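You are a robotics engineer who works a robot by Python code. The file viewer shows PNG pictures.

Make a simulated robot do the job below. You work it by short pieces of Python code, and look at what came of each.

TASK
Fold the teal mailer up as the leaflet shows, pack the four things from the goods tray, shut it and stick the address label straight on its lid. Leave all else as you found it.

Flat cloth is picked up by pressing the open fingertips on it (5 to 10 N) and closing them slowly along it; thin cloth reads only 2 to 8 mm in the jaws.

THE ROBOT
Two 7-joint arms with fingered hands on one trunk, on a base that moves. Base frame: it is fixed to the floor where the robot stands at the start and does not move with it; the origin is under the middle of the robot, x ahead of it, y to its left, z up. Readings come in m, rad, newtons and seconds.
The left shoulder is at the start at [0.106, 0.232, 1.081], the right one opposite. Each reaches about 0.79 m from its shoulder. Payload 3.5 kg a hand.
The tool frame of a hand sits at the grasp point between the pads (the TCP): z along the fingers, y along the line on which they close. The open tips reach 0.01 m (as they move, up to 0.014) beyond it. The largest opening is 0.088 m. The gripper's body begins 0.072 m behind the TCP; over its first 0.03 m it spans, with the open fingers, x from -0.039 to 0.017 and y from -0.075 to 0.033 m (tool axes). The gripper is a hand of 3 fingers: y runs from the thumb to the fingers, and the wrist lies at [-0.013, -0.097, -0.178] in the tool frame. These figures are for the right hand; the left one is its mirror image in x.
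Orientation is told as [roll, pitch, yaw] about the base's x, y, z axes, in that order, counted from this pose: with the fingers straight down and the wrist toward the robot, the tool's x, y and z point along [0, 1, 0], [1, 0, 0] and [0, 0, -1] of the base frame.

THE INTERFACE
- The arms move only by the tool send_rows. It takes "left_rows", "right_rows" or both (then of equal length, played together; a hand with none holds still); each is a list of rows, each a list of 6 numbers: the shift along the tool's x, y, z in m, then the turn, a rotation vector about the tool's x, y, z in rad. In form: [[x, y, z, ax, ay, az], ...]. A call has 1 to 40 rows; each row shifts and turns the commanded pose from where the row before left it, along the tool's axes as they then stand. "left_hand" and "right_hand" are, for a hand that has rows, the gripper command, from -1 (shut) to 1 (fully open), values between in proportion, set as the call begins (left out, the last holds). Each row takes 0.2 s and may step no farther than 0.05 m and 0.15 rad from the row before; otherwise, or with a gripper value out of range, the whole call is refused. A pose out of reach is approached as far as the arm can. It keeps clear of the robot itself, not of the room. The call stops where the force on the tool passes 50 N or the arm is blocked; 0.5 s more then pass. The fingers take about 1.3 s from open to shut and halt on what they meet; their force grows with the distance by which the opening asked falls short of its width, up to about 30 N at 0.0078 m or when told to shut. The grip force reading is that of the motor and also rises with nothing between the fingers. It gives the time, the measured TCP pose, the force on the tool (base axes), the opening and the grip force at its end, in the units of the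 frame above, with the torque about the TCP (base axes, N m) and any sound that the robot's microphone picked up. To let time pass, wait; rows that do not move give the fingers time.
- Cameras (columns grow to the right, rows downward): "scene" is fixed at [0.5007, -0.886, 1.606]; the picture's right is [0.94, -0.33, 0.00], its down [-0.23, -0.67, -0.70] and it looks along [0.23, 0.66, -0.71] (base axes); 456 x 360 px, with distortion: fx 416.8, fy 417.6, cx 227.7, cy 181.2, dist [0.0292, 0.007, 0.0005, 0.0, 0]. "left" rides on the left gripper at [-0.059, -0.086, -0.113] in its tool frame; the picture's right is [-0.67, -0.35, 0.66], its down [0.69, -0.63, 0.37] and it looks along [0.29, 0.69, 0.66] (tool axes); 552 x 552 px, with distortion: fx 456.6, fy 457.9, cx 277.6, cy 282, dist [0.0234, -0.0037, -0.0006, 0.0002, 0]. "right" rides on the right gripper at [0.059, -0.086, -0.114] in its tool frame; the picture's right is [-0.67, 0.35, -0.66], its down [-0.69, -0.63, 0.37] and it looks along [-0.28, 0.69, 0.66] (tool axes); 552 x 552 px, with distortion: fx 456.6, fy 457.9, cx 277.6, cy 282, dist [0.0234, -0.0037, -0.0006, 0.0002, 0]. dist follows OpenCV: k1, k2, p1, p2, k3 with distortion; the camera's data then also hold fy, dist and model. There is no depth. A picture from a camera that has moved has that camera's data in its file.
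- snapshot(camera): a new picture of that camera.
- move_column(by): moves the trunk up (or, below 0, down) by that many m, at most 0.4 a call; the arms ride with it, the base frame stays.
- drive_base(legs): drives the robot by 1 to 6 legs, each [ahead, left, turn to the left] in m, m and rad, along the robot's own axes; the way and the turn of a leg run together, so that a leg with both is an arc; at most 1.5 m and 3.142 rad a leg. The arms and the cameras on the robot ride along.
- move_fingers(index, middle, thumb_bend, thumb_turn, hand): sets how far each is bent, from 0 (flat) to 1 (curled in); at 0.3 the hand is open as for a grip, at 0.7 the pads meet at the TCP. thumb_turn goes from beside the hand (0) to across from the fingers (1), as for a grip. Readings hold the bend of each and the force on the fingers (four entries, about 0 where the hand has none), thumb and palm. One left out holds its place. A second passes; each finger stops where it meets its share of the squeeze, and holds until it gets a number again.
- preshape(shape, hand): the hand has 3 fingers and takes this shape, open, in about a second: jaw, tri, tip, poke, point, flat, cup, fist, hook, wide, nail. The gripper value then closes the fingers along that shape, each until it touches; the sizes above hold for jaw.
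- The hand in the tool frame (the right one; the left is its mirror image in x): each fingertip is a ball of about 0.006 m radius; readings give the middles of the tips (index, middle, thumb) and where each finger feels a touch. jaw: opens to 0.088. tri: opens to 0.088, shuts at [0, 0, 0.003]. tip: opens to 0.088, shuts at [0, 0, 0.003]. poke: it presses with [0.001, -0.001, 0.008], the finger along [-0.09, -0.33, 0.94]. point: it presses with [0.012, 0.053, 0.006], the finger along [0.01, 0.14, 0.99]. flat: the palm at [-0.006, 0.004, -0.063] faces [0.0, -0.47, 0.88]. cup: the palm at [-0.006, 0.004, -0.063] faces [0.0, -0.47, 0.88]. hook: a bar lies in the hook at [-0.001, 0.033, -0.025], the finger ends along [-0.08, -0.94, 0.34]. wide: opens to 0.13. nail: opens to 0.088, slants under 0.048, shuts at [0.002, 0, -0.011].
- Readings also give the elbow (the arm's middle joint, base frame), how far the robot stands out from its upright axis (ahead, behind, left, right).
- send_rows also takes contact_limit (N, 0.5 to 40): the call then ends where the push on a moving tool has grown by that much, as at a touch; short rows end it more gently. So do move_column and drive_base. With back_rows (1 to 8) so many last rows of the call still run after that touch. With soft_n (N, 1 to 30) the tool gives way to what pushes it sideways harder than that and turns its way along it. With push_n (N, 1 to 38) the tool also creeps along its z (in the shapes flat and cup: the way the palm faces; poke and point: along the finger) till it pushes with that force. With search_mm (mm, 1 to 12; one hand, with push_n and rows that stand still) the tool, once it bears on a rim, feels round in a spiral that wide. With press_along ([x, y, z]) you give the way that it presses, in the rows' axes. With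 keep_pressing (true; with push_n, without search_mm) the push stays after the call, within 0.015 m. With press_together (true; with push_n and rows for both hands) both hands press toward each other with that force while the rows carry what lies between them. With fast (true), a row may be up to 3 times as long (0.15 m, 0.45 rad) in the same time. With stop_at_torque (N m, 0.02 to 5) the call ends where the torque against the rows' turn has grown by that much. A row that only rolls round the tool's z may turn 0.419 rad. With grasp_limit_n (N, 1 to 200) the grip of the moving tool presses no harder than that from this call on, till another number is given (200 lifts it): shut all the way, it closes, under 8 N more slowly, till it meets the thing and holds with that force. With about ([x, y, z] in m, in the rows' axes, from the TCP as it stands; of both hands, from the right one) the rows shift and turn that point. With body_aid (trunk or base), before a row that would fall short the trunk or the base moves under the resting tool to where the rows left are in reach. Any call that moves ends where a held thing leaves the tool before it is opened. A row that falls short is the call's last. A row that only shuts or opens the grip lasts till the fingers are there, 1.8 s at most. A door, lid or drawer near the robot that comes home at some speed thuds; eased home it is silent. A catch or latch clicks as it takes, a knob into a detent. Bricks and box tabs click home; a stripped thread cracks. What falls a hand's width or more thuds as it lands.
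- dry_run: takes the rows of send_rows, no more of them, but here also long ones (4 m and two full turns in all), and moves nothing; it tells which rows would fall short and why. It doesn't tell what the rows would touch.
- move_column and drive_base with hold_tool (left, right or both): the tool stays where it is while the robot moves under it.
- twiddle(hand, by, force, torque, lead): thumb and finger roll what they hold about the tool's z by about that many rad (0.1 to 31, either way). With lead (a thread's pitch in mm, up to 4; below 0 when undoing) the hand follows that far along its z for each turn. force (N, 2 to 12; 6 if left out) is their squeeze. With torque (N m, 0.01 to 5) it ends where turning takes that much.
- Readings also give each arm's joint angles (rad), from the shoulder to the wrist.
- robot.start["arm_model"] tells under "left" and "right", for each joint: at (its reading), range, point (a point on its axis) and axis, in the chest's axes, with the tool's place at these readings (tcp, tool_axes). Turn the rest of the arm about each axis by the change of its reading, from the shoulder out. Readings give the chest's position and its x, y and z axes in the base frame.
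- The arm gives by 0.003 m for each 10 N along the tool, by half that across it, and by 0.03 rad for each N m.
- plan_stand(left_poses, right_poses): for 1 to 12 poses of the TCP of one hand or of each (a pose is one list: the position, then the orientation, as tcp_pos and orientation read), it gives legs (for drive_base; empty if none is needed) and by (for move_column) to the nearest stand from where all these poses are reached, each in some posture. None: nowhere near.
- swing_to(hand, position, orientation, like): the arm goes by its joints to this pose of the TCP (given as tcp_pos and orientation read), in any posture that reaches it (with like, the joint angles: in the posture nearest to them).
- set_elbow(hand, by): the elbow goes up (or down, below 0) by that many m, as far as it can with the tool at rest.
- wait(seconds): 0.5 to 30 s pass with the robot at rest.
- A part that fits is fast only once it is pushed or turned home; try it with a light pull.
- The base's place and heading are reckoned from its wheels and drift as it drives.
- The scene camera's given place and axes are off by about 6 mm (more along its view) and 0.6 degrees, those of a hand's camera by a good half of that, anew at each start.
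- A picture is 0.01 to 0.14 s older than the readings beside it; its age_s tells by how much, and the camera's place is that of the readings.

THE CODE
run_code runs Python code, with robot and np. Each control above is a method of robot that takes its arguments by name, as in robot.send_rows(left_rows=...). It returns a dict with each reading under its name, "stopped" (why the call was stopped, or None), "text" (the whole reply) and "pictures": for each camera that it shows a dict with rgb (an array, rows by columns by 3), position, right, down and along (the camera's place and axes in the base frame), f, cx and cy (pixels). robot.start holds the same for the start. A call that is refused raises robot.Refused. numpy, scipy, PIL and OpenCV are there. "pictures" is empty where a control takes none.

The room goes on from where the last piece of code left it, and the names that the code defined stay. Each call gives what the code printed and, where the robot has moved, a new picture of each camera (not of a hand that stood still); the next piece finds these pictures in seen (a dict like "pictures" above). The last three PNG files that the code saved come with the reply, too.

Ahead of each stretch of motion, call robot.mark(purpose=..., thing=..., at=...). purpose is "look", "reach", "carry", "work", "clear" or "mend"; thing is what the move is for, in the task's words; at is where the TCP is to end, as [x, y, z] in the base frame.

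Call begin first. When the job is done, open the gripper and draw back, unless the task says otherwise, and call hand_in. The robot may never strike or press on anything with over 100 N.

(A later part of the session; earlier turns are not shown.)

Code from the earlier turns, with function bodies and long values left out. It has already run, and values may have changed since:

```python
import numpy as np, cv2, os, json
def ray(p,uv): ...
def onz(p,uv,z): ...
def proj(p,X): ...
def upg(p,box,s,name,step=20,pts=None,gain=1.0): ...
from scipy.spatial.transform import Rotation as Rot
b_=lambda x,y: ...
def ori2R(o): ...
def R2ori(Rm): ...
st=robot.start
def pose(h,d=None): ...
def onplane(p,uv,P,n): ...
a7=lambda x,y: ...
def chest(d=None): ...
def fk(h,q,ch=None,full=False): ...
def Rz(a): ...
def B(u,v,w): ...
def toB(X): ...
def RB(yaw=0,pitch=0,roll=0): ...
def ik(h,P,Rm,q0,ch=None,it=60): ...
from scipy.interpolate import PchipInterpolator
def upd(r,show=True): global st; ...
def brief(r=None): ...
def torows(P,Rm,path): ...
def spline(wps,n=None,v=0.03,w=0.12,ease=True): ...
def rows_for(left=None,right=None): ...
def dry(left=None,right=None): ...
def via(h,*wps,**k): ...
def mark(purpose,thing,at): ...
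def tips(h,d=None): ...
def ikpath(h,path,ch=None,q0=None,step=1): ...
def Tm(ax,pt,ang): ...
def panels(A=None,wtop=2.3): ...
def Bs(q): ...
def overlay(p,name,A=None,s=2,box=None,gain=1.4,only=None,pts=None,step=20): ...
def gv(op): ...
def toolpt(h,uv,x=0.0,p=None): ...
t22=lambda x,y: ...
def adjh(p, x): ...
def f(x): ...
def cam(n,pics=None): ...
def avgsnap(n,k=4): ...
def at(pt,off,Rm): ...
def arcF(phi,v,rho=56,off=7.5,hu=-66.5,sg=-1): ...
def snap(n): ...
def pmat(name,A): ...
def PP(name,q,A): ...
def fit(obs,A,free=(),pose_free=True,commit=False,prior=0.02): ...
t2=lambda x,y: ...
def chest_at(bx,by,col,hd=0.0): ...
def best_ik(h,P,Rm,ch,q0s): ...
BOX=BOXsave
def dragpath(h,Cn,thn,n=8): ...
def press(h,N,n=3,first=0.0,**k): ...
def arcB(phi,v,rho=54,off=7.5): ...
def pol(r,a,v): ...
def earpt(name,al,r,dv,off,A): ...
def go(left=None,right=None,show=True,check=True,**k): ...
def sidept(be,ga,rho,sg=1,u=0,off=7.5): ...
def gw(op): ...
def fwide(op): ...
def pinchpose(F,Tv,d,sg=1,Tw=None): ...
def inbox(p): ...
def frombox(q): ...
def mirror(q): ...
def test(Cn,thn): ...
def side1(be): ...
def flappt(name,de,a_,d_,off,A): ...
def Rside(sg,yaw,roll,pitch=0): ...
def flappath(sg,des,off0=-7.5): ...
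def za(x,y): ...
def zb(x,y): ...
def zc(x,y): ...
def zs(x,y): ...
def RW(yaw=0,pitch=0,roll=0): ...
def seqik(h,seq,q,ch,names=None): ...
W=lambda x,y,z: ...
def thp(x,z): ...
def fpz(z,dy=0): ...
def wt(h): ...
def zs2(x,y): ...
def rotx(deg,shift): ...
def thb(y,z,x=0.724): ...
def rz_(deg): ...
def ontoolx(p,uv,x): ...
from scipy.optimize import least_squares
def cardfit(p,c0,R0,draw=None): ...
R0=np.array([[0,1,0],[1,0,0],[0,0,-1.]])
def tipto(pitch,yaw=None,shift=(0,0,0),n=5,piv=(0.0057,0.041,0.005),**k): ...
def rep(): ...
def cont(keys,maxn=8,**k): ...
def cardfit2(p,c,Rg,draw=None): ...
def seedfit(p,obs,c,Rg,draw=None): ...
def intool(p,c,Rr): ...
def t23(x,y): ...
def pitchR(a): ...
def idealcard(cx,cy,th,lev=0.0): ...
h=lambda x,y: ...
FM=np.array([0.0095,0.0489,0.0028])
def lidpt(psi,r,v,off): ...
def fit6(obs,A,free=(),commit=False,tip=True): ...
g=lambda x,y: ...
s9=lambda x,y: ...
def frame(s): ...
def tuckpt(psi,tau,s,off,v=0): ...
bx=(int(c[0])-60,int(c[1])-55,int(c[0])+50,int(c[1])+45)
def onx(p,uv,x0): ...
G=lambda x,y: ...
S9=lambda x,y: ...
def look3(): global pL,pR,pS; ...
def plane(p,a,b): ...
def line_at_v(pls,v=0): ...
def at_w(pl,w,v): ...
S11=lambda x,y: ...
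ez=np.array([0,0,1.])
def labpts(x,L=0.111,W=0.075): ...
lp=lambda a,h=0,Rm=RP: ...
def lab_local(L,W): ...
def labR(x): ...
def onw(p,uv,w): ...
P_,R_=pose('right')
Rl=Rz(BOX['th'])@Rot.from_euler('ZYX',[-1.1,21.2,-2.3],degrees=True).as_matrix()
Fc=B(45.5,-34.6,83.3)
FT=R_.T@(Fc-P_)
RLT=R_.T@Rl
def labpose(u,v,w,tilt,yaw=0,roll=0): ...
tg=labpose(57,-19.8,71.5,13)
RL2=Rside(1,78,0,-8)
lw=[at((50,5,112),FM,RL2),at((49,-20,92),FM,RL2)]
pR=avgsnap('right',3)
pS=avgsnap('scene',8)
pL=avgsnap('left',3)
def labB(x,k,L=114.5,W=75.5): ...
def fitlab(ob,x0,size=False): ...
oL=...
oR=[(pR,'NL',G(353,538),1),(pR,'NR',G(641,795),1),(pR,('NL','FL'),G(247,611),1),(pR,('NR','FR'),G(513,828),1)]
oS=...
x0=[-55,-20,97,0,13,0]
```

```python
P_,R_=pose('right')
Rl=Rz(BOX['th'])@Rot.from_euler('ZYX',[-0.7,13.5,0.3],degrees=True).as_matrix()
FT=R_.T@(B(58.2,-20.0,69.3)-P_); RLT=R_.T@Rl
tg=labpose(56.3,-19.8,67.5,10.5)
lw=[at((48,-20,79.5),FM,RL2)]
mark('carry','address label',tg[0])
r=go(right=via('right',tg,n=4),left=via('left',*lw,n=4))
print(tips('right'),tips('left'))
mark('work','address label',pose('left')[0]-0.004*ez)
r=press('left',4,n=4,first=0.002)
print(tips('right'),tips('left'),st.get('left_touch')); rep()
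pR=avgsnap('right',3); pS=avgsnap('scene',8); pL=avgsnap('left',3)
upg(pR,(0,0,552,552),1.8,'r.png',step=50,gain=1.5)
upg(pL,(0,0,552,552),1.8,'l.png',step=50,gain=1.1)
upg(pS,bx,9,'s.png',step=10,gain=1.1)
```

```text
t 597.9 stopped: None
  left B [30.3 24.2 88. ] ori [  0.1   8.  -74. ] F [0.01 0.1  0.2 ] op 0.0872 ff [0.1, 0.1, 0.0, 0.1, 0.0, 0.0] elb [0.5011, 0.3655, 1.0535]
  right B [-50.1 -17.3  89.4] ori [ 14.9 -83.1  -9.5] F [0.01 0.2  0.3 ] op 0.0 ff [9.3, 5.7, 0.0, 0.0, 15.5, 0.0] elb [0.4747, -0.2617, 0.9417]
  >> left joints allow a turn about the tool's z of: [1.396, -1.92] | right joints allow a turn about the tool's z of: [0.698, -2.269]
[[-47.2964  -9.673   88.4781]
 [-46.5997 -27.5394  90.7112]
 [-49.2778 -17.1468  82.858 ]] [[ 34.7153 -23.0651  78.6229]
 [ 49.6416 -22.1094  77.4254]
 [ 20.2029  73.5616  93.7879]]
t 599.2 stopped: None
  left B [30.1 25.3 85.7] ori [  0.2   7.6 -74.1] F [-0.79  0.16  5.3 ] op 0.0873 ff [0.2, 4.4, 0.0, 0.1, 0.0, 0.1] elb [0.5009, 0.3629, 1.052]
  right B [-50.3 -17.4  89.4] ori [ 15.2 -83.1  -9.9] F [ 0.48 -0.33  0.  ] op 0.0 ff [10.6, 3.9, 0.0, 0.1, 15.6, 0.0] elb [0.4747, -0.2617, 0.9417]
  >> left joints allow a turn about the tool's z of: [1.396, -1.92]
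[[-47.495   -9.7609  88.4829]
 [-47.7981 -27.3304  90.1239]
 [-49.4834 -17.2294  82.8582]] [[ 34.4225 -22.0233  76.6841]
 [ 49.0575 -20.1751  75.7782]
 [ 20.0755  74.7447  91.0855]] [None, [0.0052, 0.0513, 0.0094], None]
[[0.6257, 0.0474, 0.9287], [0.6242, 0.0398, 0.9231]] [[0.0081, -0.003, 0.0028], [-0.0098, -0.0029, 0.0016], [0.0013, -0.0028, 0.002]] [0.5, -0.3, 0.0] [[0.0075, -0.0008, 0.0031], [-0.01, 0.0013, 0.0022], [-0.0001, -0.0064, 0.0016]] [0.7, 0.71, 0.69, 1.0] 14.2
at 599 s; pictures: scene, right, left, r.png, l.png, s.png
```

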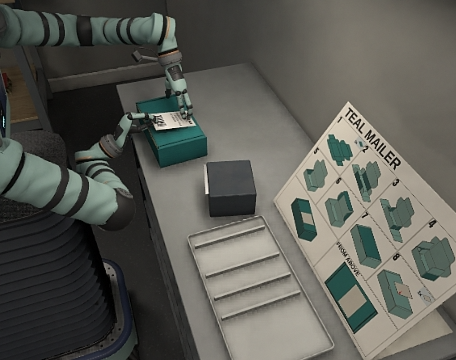

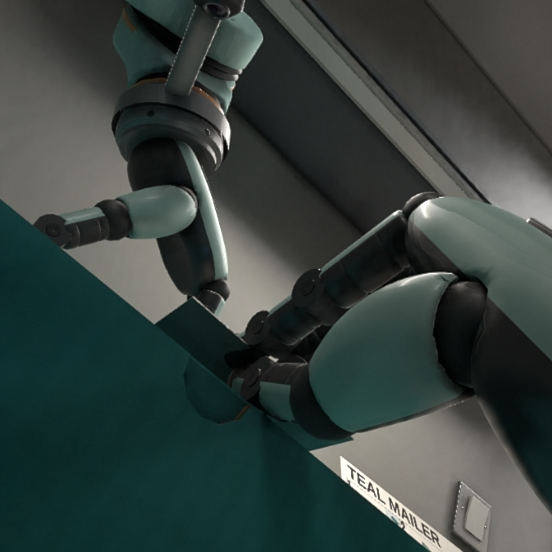

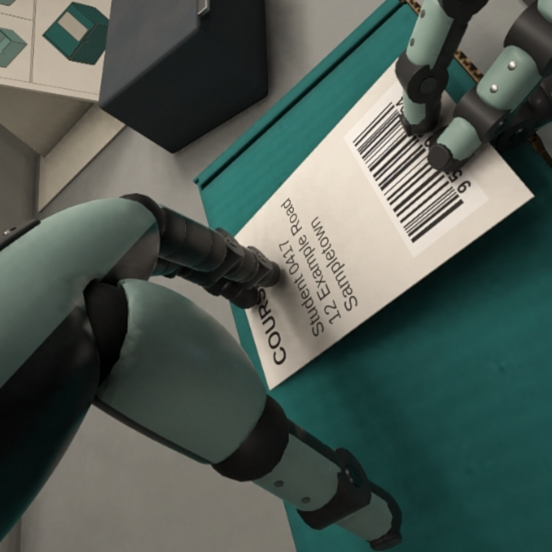

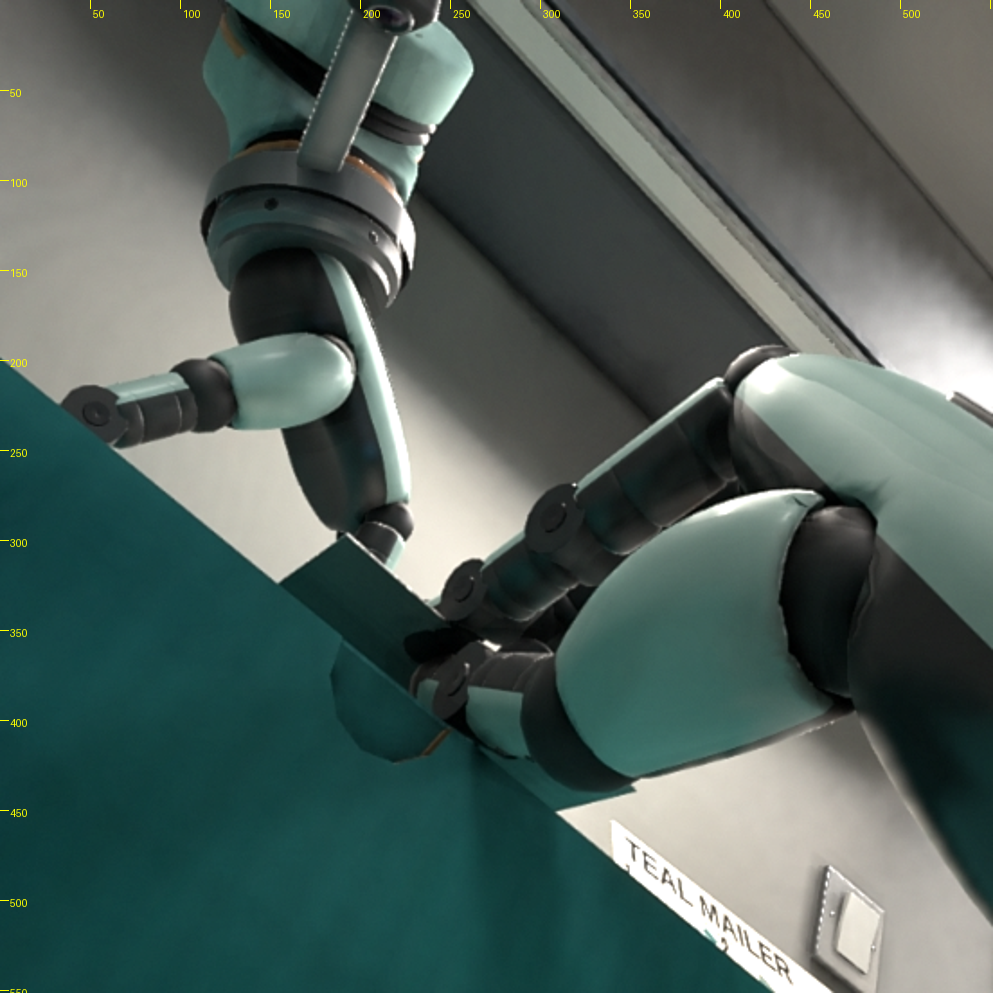

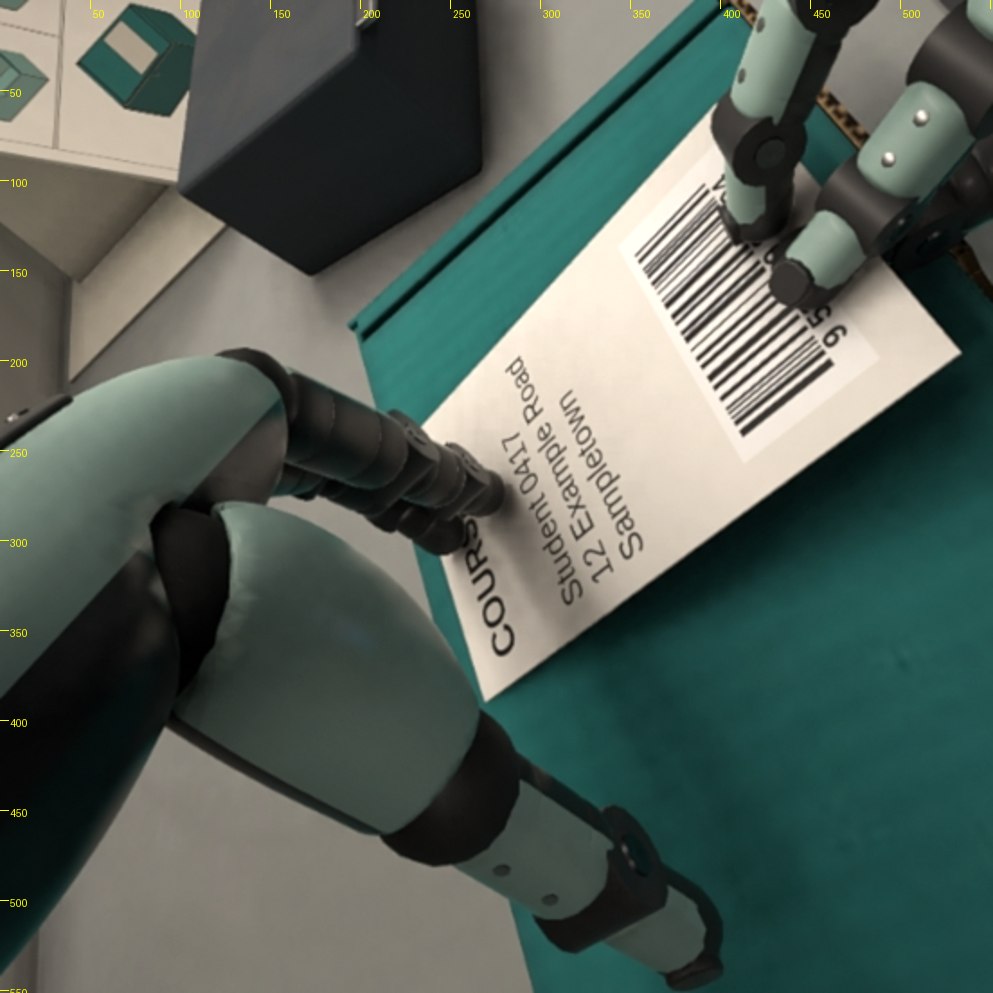

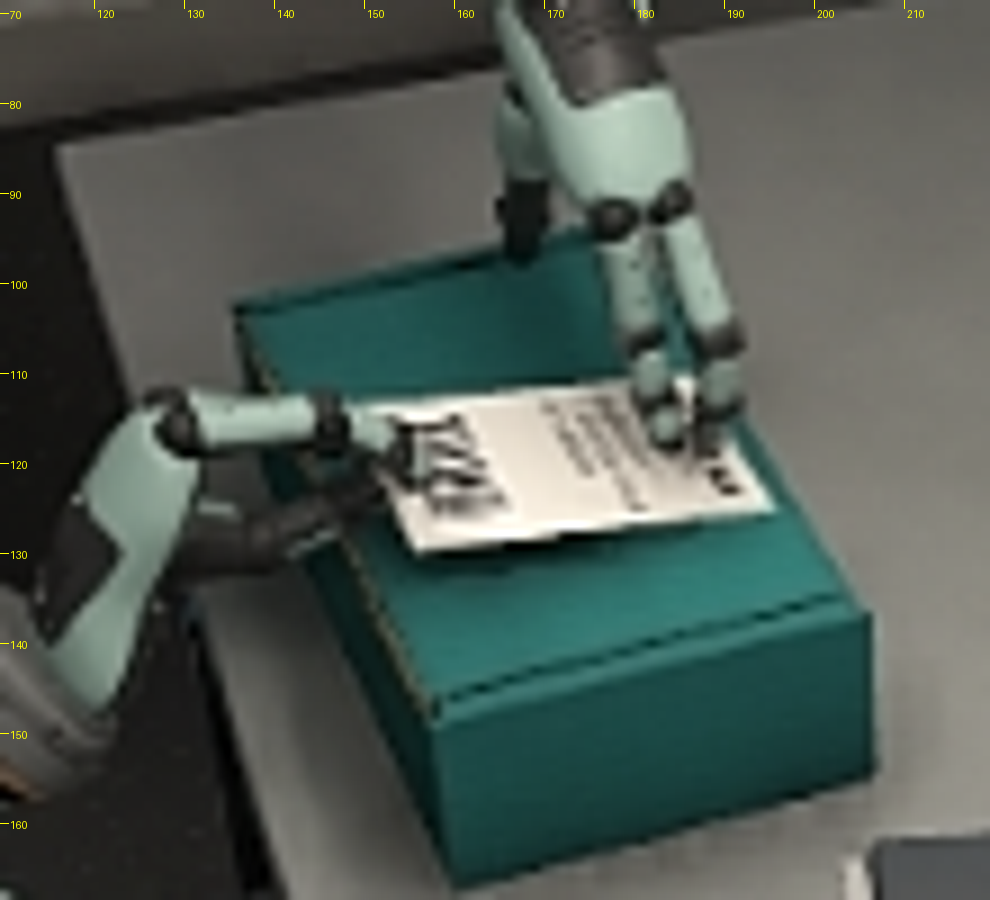

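```python
oL=[(pL,'NL',G(963,352),1),(pL,'FL',G(486,702),1),(pL,('NR','FR'),G(712,108),1),(pL,('NR','FR'),G(422,428),1),(pL,('FL','FR'),G(440,556),1)]
oR=[(pR,'NL',G(346,533),1),(pR,'NR',G(637,790),1),(pR,('NL','FL'),G(278,584),1),(pR,('NR','FR'),G(557,812),1)]
oS=[(pS,'FR',S9(777,510),1),(pS,'NR',S9(417,553),1),(pS,('NL','FL'),S9(365,402),1),(pS,('NL','FL'),S9(625,381),1),(pS,('FL','FR'),S9(728,425),1)]
xa=fitlab(oL+oR+oS,[-55,-20,90,0,10,0],size=True)
print({k:onw(pL,G(*uv),67).round(1).tolist()[:2] for k,uv in dict(FL=(486,702),F2=(440,556),BR=(360,342),back2=(412,545),back3=(533,990)).items()})
```

```text
[-55.7 -18.9  88.7  -0.1  10.9   0.4 113.4  75.2] res [ 0.3  0.1 -1.   0.4 -0.4  0.1 -1.3 -0.1  0.3 -0.2 -0.1  0.3  0.4  0.1 -1.  -0.  -2.5  1.4  1.   0.3]
{'NL': [-55.6, 18.7, 88.9], 'NR': [-55.8, -56.5, 88.5], 'FR': [55.6, -56.7, 67.0], 'FL': [55.8, 18.5, 67.4]}
{'FL': [55.6, 18.4], 'F2': [56.5, -20.6], 'BR': [62.5, -101.1], 'back2': [63.8, -28.4], 'back3': [63.7, 72.6]}
at 599 s; pictures: none, as the robot has not moved
```

```python
P_,R_=pose('right'); eu=Rz(BOX['th'])[:,0]
path=[(P_+0.001*ez,R_),(P_+0.002*ez,R_),(P_+0.002*ez,R_)]+spline([(P_+0.002*ez,R_),(P_+0.002*ez-0.012*eu,R_),(P_+0.006*ez-0.026*eu,RB(0,78,0))],n=5)
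mark('clear','address label',path[-1][0])
r=go(right=path,right_hand=gv(0.012))
print(tips('right'),tips('left'),st.get('left_touch')); rep(); print([k for k in st if 'sound' in k or 'heard' in k], r['text'][-200:])
pR=avgsnap('right',3); pS=avgsnap('scene',8); pL=avgsnap('left',3)
upg(pL,(0,0,552,552),1.8,'l.png',step=50,gain=1.1)
upg(pS,bx,9,'s.png',step=10,gain=1.1)
```

```text
t 601.3 stopped: None
  left B [29.1 24.2 85. ] ori [  0.2   7.7 -73.9] F [ 0.56 -0.64  1.8 ] op 0.0891 ff [0.0, 3.1, 0.1, 0.0, 0.0, 0.0] elb [0.5014, 0.3635, 1.0539]
  right B [-75.2 -16.9  94.9] ori [ -1.  -78.2   5.2] F [-0.04 -0.5  -0.5 ] op 0.0119 ff [0.0, 0.1, 0.0, 0.0, 0.1, 0.1] elb [0.4678, -0.2647, 0.9371]
  >> right joints allow a turn about the tool's z of: [0.698, -2.269]
[[-69.8173 -12.1257 105.8163]
 [-68.2661 -26.0214 105.7526]
 [-75.1955 -17.5301  80.605 ]] [[ 33.9903 -23.4159  76.3514]
 [ 47.9589 -22.2458  74.5399]
 [ 18.8956  73.5605  90.486 ]] [None, [0.0062, 0.0544, 0.01], None]
[[0.6036, 0.0434, 0.946], [0.5986, 0.0376, 0.9208]] None [0.0, -0.5, -0.5] [[0.0047, 0.0118, 0.003], [-0.0092, 0.012, 0.0045], [-0.0006, -0.014, 0.0029]] [0.64, 0.65, 0.64, 1.0] 0.0
[] : [0.1978, -0.0273, 0.004]
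stands out: [0.542, 0.236, 0.467, 0.312]
chest position: [0.2135, -0.0253, 1.1617]
chest axes: [[0.9919, 0.0033, -0.1266], [-0.0034, 1.0, -0.0006], [0.1266, 0.0011, 0.9919]]
at 601 s; pictures: scene, right, l.png, s.png
```

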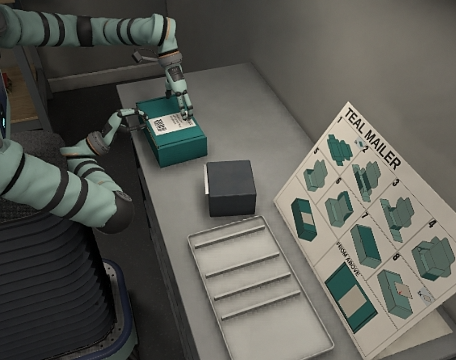

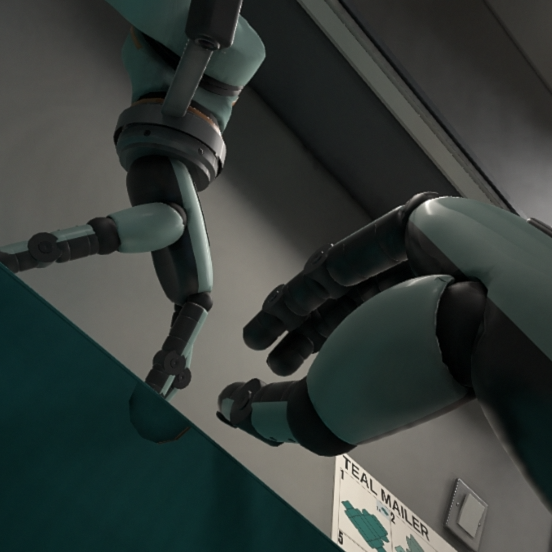

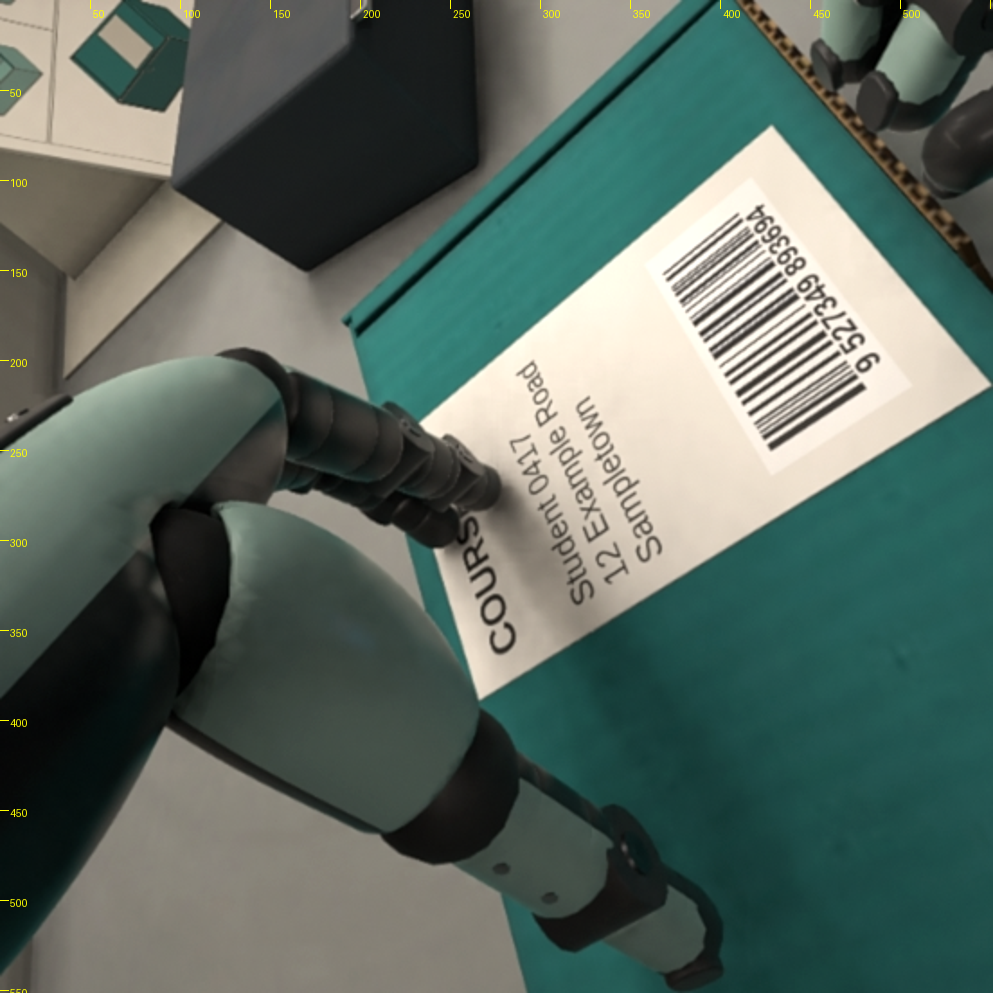

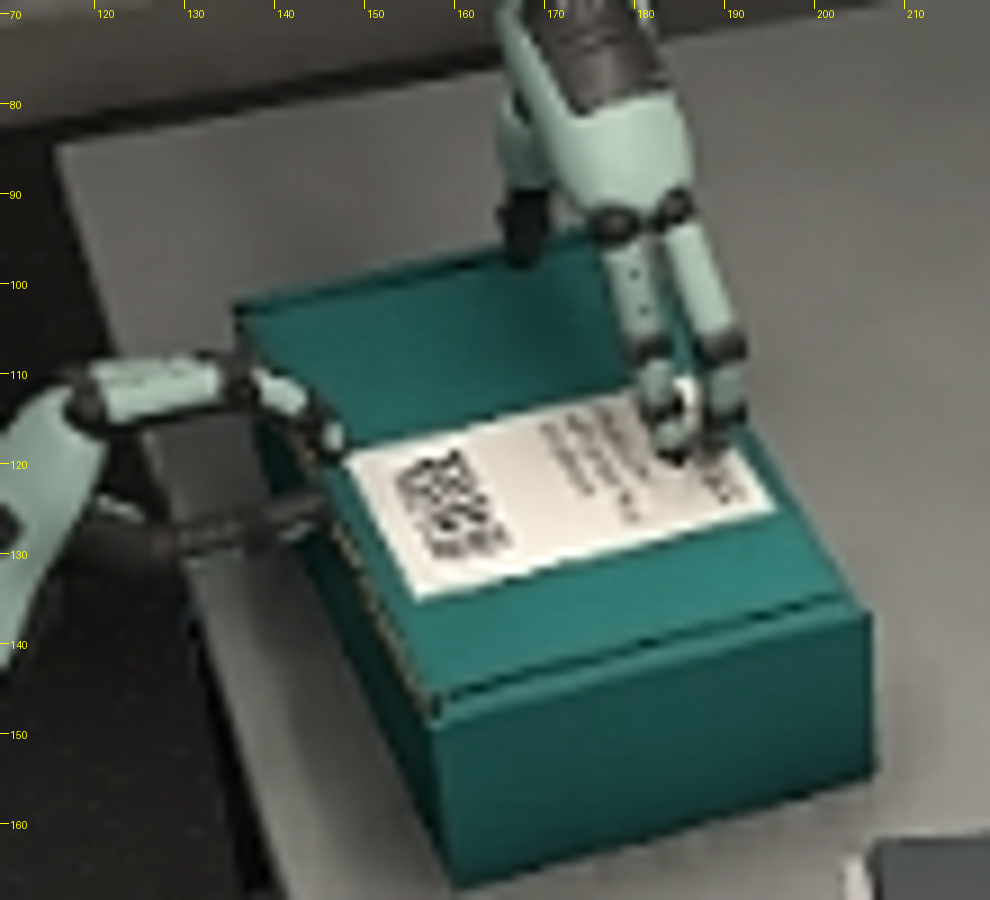

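```python
def wl(u): return 67.3-(64-u)/129*3.0
def onlid(p,uv):
    q=onw(p,uv,66)
    for i in range(3): q=onw(p,uv,wl(q[0]))
    return q
Q={k:onlid(pL,G(*uv)) for k,uv in dict(NR=(772,125),NL=(991,384),FL=(478,700),R2=(420,426),F2=(433,549)).items()}
Q.update({k:onw(pL,G(*uv),66.5) for k,uv in dict(BR=(355,340),back3=(527,990),Fa=(740,6),Fb=(955,252),rimb=(342,322),rimf=(700,2)).items()})
print({k:v.round(1).tolist() for k,v in Q.items()})
an=lambda a,b:round(float(np.degrees(np.arctan2(Q[b][1]-Q[a][1],Q[b][0]-Q[a][0]))),1)
print('label left',an('NL','FL'),'right',an('NR','R2'),'near',an('NR','NL')-90,'far',an('F2','FL')-90,'| box back',an('BR','back3')-90,'front',an('Fa','Fb')-90,'rim',an('rimf','rimb'))
```

```text
{'NR': [-56.2, -62.8, 64.5], 'NL': [-57.1, 14.7, 64.5], 'FL': [57.0, 17.7, 67.1], 'R2': [50.5, -56.9, 67.0], 'F2': [57.3, -22.1, 67.1], 'BR': [63.8, -101.3, 66.5], 'back3': [65.0, 72.1, 66.5], 'Fa': [-65.8, -96.3, 66.5], 'Fb': [-65.4, -9.2, 66.5], 'rimb': [66.7, -111.7, 66.5], 'rimf': [-60.3, -107.2, 66.5]}
label left 1.5 right 3.1 near 0.7000000000000028 far 0.5 | box back -0.4000000000000057 front -0.29999999999999716 rim -2.0
at 601 s; pictures: none, as the robot has not moved
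```

```python
oL=[(pL,'NR',G(772,125),1),(pL,'NL',G(991,384),1),(pL,'FL',G(478,700),1),(pL,('NR','FR'),G(420,426),1),(pL,('FL','FR'),G(433,549),1)]
oS=[(pS,'FR',S9(777,508),1),(pS,'NR',S9(416,600),1),(pS,'NL',S9(343,455),1),(pS,('NL','FL'),S9(632,393),1)]
def labB(x,k,L=113.3,W=75.2): return x[:3]+labR(x)@np.array(lab_local(L,W)[k])
def f(x):
    res=[]
    for p,k,uv,wg in oL:
        if isinstance(k,str): res+=list(proj(p,B(*labB(x,k)))-np.array(uv))
        else:
            a0,a1=[B(*labB(x,q))-p['position'] for q in k]; n=np.cross(a0,a1); res.append(n@ray(p,uv)/np.linalg.norm(n)*p['f'])
    return np.r_[res,x[5]*3]
so=least_squares(f,[-56,-20,66,0,0,0]); print(so.x.round(1),so.fun.round(1))
Q={k:onw(pS,S9(*uv),66.5) for k,uv in dict(FR=(777,508),NR=(416,600),NL=(343,455),L2=(632,393),FRo=(432,727),BRo=(874,612),FLo=(233,305)).items()}
print({k:v.round(1).tolist() for k,v in Q.items()}); print('label right',an('NR','FR'),'left',an('NL','L2'),'near',an('NR','NL')-90,'box right',an('FRo','BRo'),'front',an('FRo','FLo')-90)
```

```text
[-56.1 -20.9  69.    0.6   0.9   0.2] [-0.1  0.  -0.1  0.1  0.4  0.4 -0.8 -0.3  0.5]
{'FR': [54.4, -59.1, 66.5], 'NR': [-59.7, -60.0, 66.5], 'NL': [-60.1, 17.5, 66.5], 'L2': [32.8, 14.2, 66.5], 'FRo': [-71.9, -117.3, 66.5], 'BRo': [63.4, -117.4, 66.5], 'FLo': [-70.8, 109.4, 66.5]}
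label right 0.4 left -2.0 near 0.29999999999999716 box right -0.0 front -0.29999999999999716
at 601 s; pictures: none, as the robot has not moved
```

```python
mark('work','address label',pose('left')[0])
r=press('left',9,n=4)
Rq=RB(0,42,0); FO=np.array([-0.002,0.0315,0.003])
wp=[at((-60,-10,108),FO,RB(0,62,0)),at((-46,-2,92),FO,RB(0,46,0)),at((-44,0,75.5),FO,Rq)]
path=via('right',*wp,v=0.02,w=0.12)
for p_,R__ in path: print(np.round(toB(p_+R__@np.array([0,-0.0315,0.003]))),end=' ')
mark('reach','address label',wp[-1][0])
r=go(right=path,right_hand=gv(0.05))
print(tips('right'),tips('left'),st.get('left_touch'),st.get('right_touch'))
```

```text
t 602.3 stopped: None
  left B [30.8 23.7 82.7] ori [  0.5   7.2 -73.9] F [-0.01 -1.5   7.3 ] op 0.0892 ff [0.0, 7.1, 0.0, 0.0, 0.1, 0.1] elb [0.5004, 0.3652, 1.0474]
  right B [-75.6 -16.9  95.1] ori [ -0.8 -78.1   5.1] F [ 0.19 -0.21  0.7 ] op 0.0108 ff [0.1, 0.0, 0.0, 0.0, 0.1, 0.0] elb [0.4678, -0.2647, 0.9371]
  >> left joints allow a turn about the tool's z of: [1.396, -1.92]
[-82. -15.  61.] [-85. -13.  57.] [-88. -10.  54.] [-90.  -7.  51.] [-90.  -4.  50.] [-89.  -1.  48.] [-90.   1.  44.] [-91.   2.  33.] t 604.4 stopped: None
  left B [30.4 23.2 82.7] ori [  0.4   7.  -74. ] F [ 0.21 -1.22  9.5 ] op 0.0883 ff [0.0, 8.3, 0.0, 0.0, 0.1, 0.1] elb [0.4989, 0.3664, 1.0479]
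  right B [-69.8   1.   55.8] ori [  0.  -42.1   4.1] F [ 0.28 -0.22 -0.1 ] op 0.0513 ff [0.1, 0.0, 0.0, 0.0, 0.0, 0.0] elb [0.4571, -0.2535, 0.9257]
  >> right joints allow a turn about the tool's z of: [0.524, -2.269]
[[-44.4433   6.2728  73.7093]
 [-44.003   -7.8274  74.1117]
 [-91.9109   0.9889  32.4196]] [[ 35.1089 -24.5145  74.6023]
 [ 48.8075 -23.0526  73.6216]
 [ 20.2686  72.6624  87.5818]] [None, [0.011, 0.0524, 0.0102], None] None
at 604 s; pictures: scene, right
```

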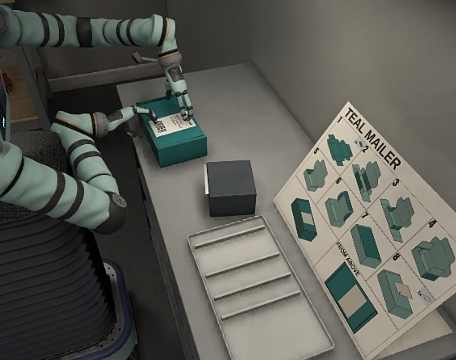

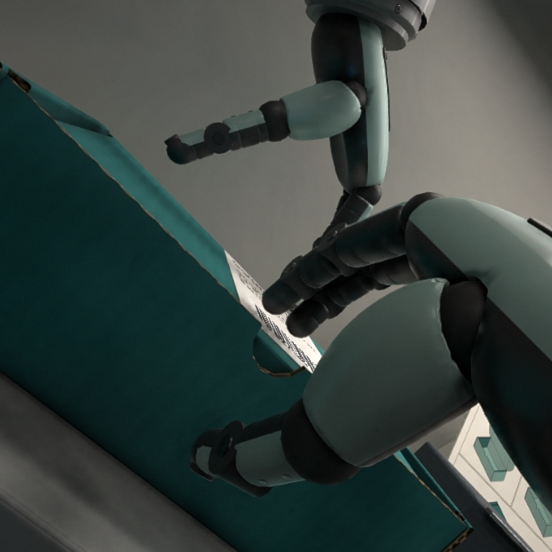

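```python
def stroke(hd,pts,N,step=0.006,still=3,keep=True,first=0.0):
    P_,R_=pose(hd); d=R_.T@np.array([0,0,-1.]); Rb=Rz(BOX['th'])
    rows=([[float(x) for x in d*first]+[0,0,0]] if first else [])+[[0.]*6]*still
    if len(pts):
        q=np.array([[0,0]]+list(pts),float)/1000; s_=np.r_[0,np.cumsum(np.linalg.norm(np.diff(q,axis=0),axis=1))]
        n=int(np.ceil(s_[-1]/step)); X=PchipInterpolator(s_,q)(np.linspace(0,s_[-1],n+1))
        for dq in np.diff(X,axis=0): rows.append([float(x) for x in R_.T@Rb@np.r_[dq,0]]+[0,0,0])
    return upd(robot.send_rows(**{hd+'_rows':rows},push_n=N,press_along=[float(x) for x in d],keep_pressing=keep))
pL0=avgsnap('left',3)
mark('work','address label',pose('right')[0]+Rz(BOX['th'])@np.array([0,-0.016,-0.003]))
r=stroke('right',[(0,-16)],8,still=5,first=0.002)
print(tips('right'),tips('left'),st.get('left_touch'),st.get('right_touch'),r['text'][-150:])
pL=avgsnap('left',3)
upg(pL0,(0,0,552,552),1.8,'r.png',step=50,gain=1.1); upg(pL,(0,0,552,552),1.8,'l.png',step=50,gain=1.1)
```

```text
t 606.7 stopped: None
  left B [30.5 23.6 82.4] ori [  0.5   7.  -73.7] F [ 0.68 -1.65  8.  ] op 0.0887 ff [0.0, 8.7, 0.1, 0.0, 0.0, 0.0] elb [0.4978, 0.3642, 1.0451]
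  right B [-69.6 -13.6  49.8] ori [  0.2 -42.6   4.2] F [-0.21  4.13 10.8 ] op 0.0533 ff [2.6, 7.2, 0.0, 0.0, 0.0, 0.1] elb [0.4532, -0.267, 0.9252]
  >> right joints allow a turn about the tool's z of: [0.698, -2.269]
[[-43.7354  -8.0156  69.6627]
 [-43.6037 -22.1157  69.8405]
 [-91.5598 -13.5962  26.2432]] [[ 35.5258 -24.0832  74.2443]
 [ 49.2174 -22.5412  73.2895]
 [ 20.1039  72.9885  87.3329]] [None, [0.0115, 0.0533, 0.009], None] [[0.0051, 0.0293, 0.007], [-0.01, 0.0332, 0.0095], None] 36, 0.468, 0.313]
chest position: [0.2128, -0.0258, 1.1632]
chest axes: [[0.9921, 0.0034, -0.1255], [-0.0036, 1.0, -0.0011], [0.1255, 0.0015, 0.9921]]
at 607 s; pictures: scene, right, r.png, l.png
```

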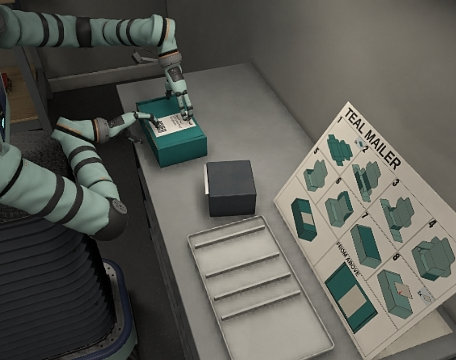

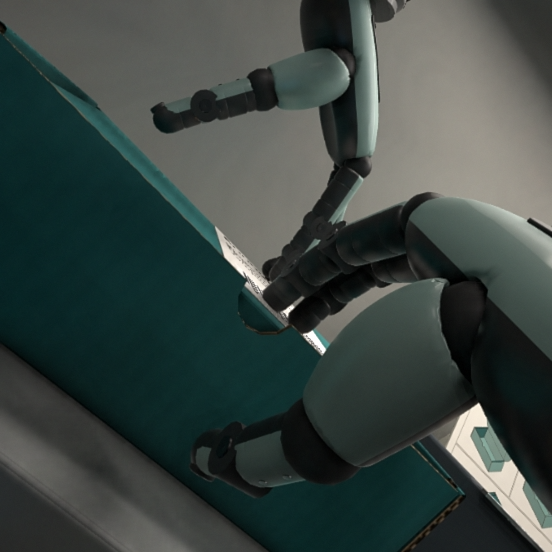

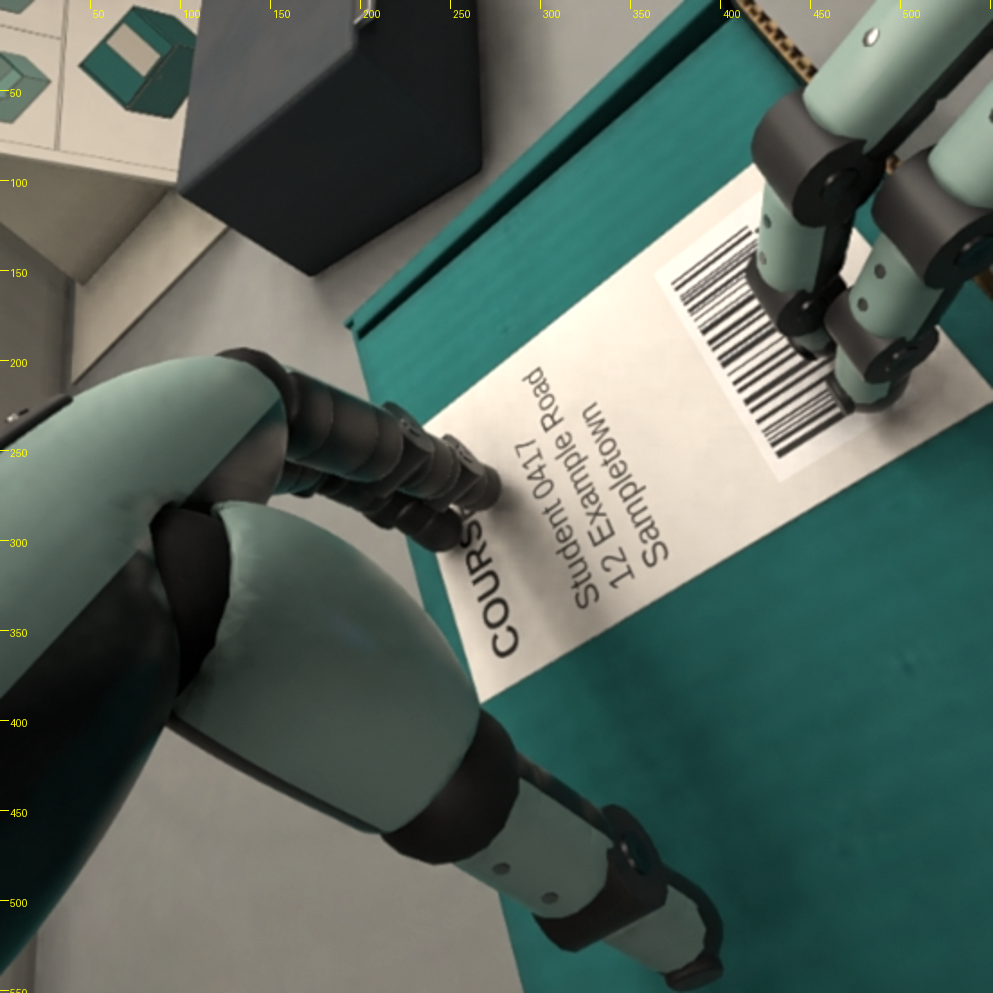

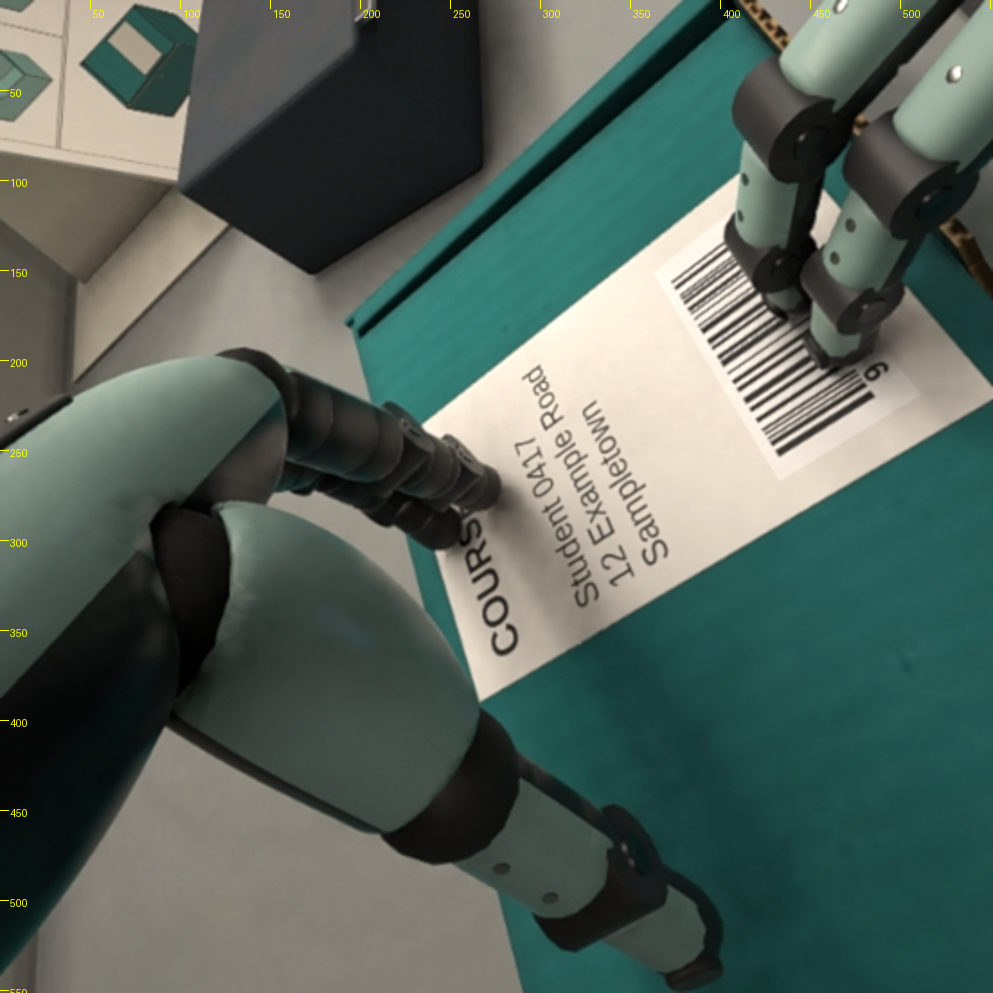

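```python
mark('work','address label',pose('right')[0]+Rz(BOX['th'])@np.array([0,-0.024,0]))
r=stroke('right',[(0,-24)],8,still=0,step=0.008)
print(tips('right'))
t0=tips('left')[1]
loop=[(47,0),(38,6),(2,6),(-6,-4),(-6,-36),(2,-45),(46,-45)]
mark('work','address label',pose('left')[0]+Rz(BOX['th'])@np.r_[np.array(loop[-1])-t0[:2],0]/1000)
r=stroke('left',[tuple(np.array(q)-t0[:2]) for q in loop],7,still=0,step=0.009,keep=False)
print(tips('right'),tips('left'),st.get('left_touch'),st.get('right_touch'))
```

```text
t 607.7 stopped: None
  left B [30.5 23.2 82.7] ori [  0.6   6.9 -73.9] F [ 0.42 -1.13  9.4 ] op 0.0886 ff [0.1, 9.0, 0.0, 0.0, 0.0, 0.1] elb [0.4978, 0.3642, 1.0451]
  right B [-70.8 -36.4  51.6] ori [  0.2 -42.6   4.1] F [-0.5   4.25  9.3 ] op 0.0509 ff [1.5, 7.7, 0.0, 0.0, 0.1, 0.0] elb [0.4521, -0.293, 0.9242]
  >> right joints allow a turn about the tool's z of: [0.698, -2.443]
[[-46.4162 -32.1145  70.9793]
 [-46.4501 -45.6109  69.2539]
 [-92.7696 -36.4445  28.0213]]
t 612.0 stopped: None
  left B [25.4  1.  83.9] ori [  0.2   7.  -74.2] F [-3.45 -1.96  9.9 ] op 0.0887 ff [0.0, 9.8, 0.0, 0.0, 0.0, 0.0] elb [0.5077, 0.3507, 1.051]
  right B [-71.3 -37.6  50.2] ori [  0.2 -42.6   3.8] F [-0.28  1.72  6.8 ] op 0.052 ff [0.2, 7.1, 0.1, 0.0, 0.1, 0.1] elb [0.4529, -0.2888, 0.9232]
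  >> left joints allow a turn about the tool's z of: [1.396, -1.92]
[[-47.1171 -32.7271  68.8125]
 [-46.6213 -46.6275  68.1932]
 [-93.2537 -37.4814  26.6213]] [[ 29.9628 -46.7242  75.7701]
 [ 45.459  -47.5614  74.4334]
 [ 15.4191  50.4866  88.8314]] [None, [0.0119, 0.0555, 0.0093], None] [None, [-0.0083, 0.0316, 0.0108], None]
at 612 s; pictures: scene, right, left
```

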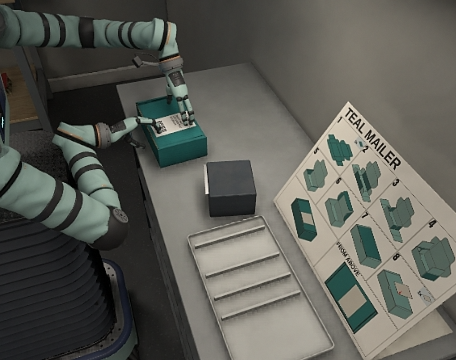

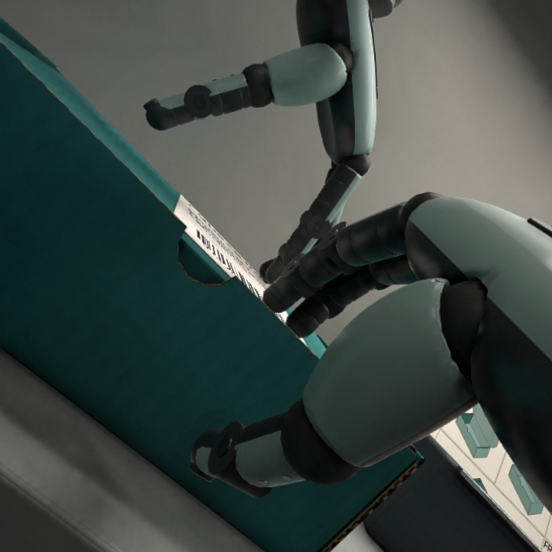

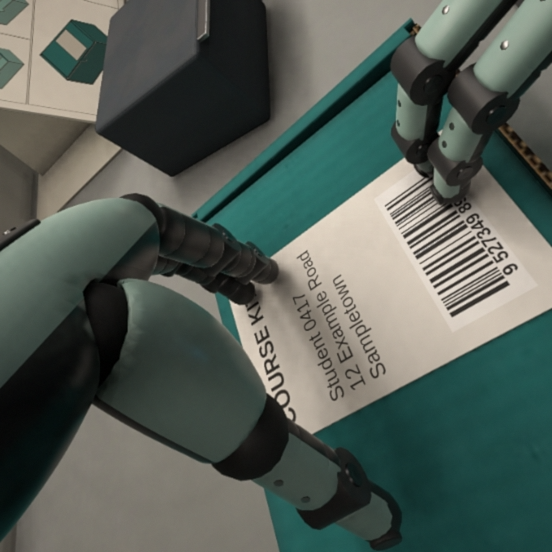

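```python
PL,RL=pose('left'); PR,RR=pose('right')
lw=[(PL+np.array([0,0.003,0.03]),RL),(PL+np.array([-0.02,0.06,0.10]),Rside(1,72,0,-6)),(PL+np.array([-0.06,0.15,0.15]),Rside(1,62,0,-4))]
rw=[(PR+np.array([-0.008,0,0.028]),RR),(PR+np.array([-0.03,-0.04,0.10]),RB(2,32,0)),(PR+np.array([-0.05,-0.11,0.15]),RB(8,18,0))]
lp_,rp_=via('left',*lw,n=10),via('right',*rw,n=10)
mark('clear','teal mailer',rw[-1][0])
r=go(left=lp_,right=rp_,left_hand=gw(0.088),right_hand=1,grasp_limit_n=200)
pR=avgsnap('right',3); pS=avgsnap('scene',8); pL=avgsnap('left',3)
upg(pR,(0,0,552,552),1.8,'r.png',step=50,gain=1.2)
upg(pL,(0,0,552,552),1.8,'l.png',step=50,gain=1.1)
upg(pS,bx,9,'s.png',step=10,gain=1.2)
```

```text
right hand would fall short: row 7, 8, 9, 10 (row 7: joint 4 at its end (1 is at the shoulder); short by 0.004 m and 0.017 rad; the last pose is in reach with the trunk moved by 0.1 m; with body_aid the robot looks for a place from which the rows are in reach)
left fingertips at the last pose, as now bent (base frame): [[0.661, 0.17, 1.065], [0.675, 0.175, 1.064], [0.613, 0.255, 1.075]]
right fingertips at the last pose, as now bent (base frame): [[0.586, -0.082, 1.044], [0.589, -0.095, 1.044], [0.529, -0.099, 1.025]]
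Traceback (most recent call last):
  File "code277", line 6, in <module>
    r=go(left=lp_,right=rp_,left_hand=gw(0.088),right_hand=1,grasp_limit_n=200)
  File "code58", line 6, in go
    if not tx.startswith('every row is in reach'): print(tx); raise RuntimeError('not in reach')
                                                              ^^^^^^^^^^^^^^^^^^^^^^^^^^^^^^^^^^
RuntimeError: not in reach
at 612 s; pictures: scene
```

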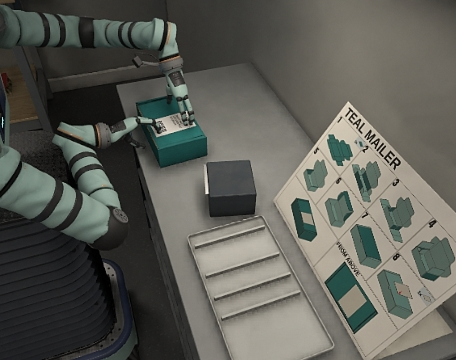

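```python
for end,Re in [((0.0,-0.06,0.15),RB(10,20,0)),((0.01,-0.04,0.15),RB(15,18,0)),((0.02,-0.03,0.16),RB(15,15,0))]:
    rw=[(PR+np.array([-0.008,0,0.028]),RR),(PR+np.array([-0.006,end[1]*0.4,0.095]),RB(5,32,0)),(PR+np.array(end),Re)]
    rp_=via('right',*rw,n=10)
    tx=robot.dry_run(**rows_for(lp_,rp_))['text']; print(tx[:100])
    if tx.startswith('every'): break
mark('clear','teal mailer',rw[-1][0])
r=go(left=lp_,right=rp_,left_hand=gw(0.088),right_hand=1,grasp_limit_n=200)
pR=avgsnap('right',3); pS=avgsnap('scene',8); pL=avgsnap('left',3)
upg(pR,(0,0,552,552),1.8,'r.png',step=50,gain=1.2)
upg(pL,(0,0,552,552),1.8,'l.png',step=50,gain=1.1)
upg(pS,bx,9,'s.png',step=10,gain=1.2)
```

```text
every row is in reach
left fingertips at the last pose, as now bent (base frame): [[0.661, 0.17, 1.0
t 614.5 stopped: None
  left B [-24.1 157.  229.7] ori [  0.1   4.9 -57.8] F [-0.01 -0.2  -0.6 ] op 0.0883 ff [0.0, 0.1, 0.0, 0.0, 0.0, 0.0] elb [0.4099, 0.4783, 1.1613]
  right B [-73.  -97.7 198.2] ori [ -0.2 -19.4  14. ] F [-0.19  0.11 -0.8 ] op 0.0821 ff [0.0, 0.1, 0.1, 0.0, 0.1, 0.0] elb [0.4425, -0.2233, 0.92]
  >> left joints allow a turn about the tool's z of: [0.873, -1.92] | right joints allow a turn about the tool's z of: [0.349, -5.76]
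at 615 s; pictures: scene, right, left, r.png, l.png, s.png
```

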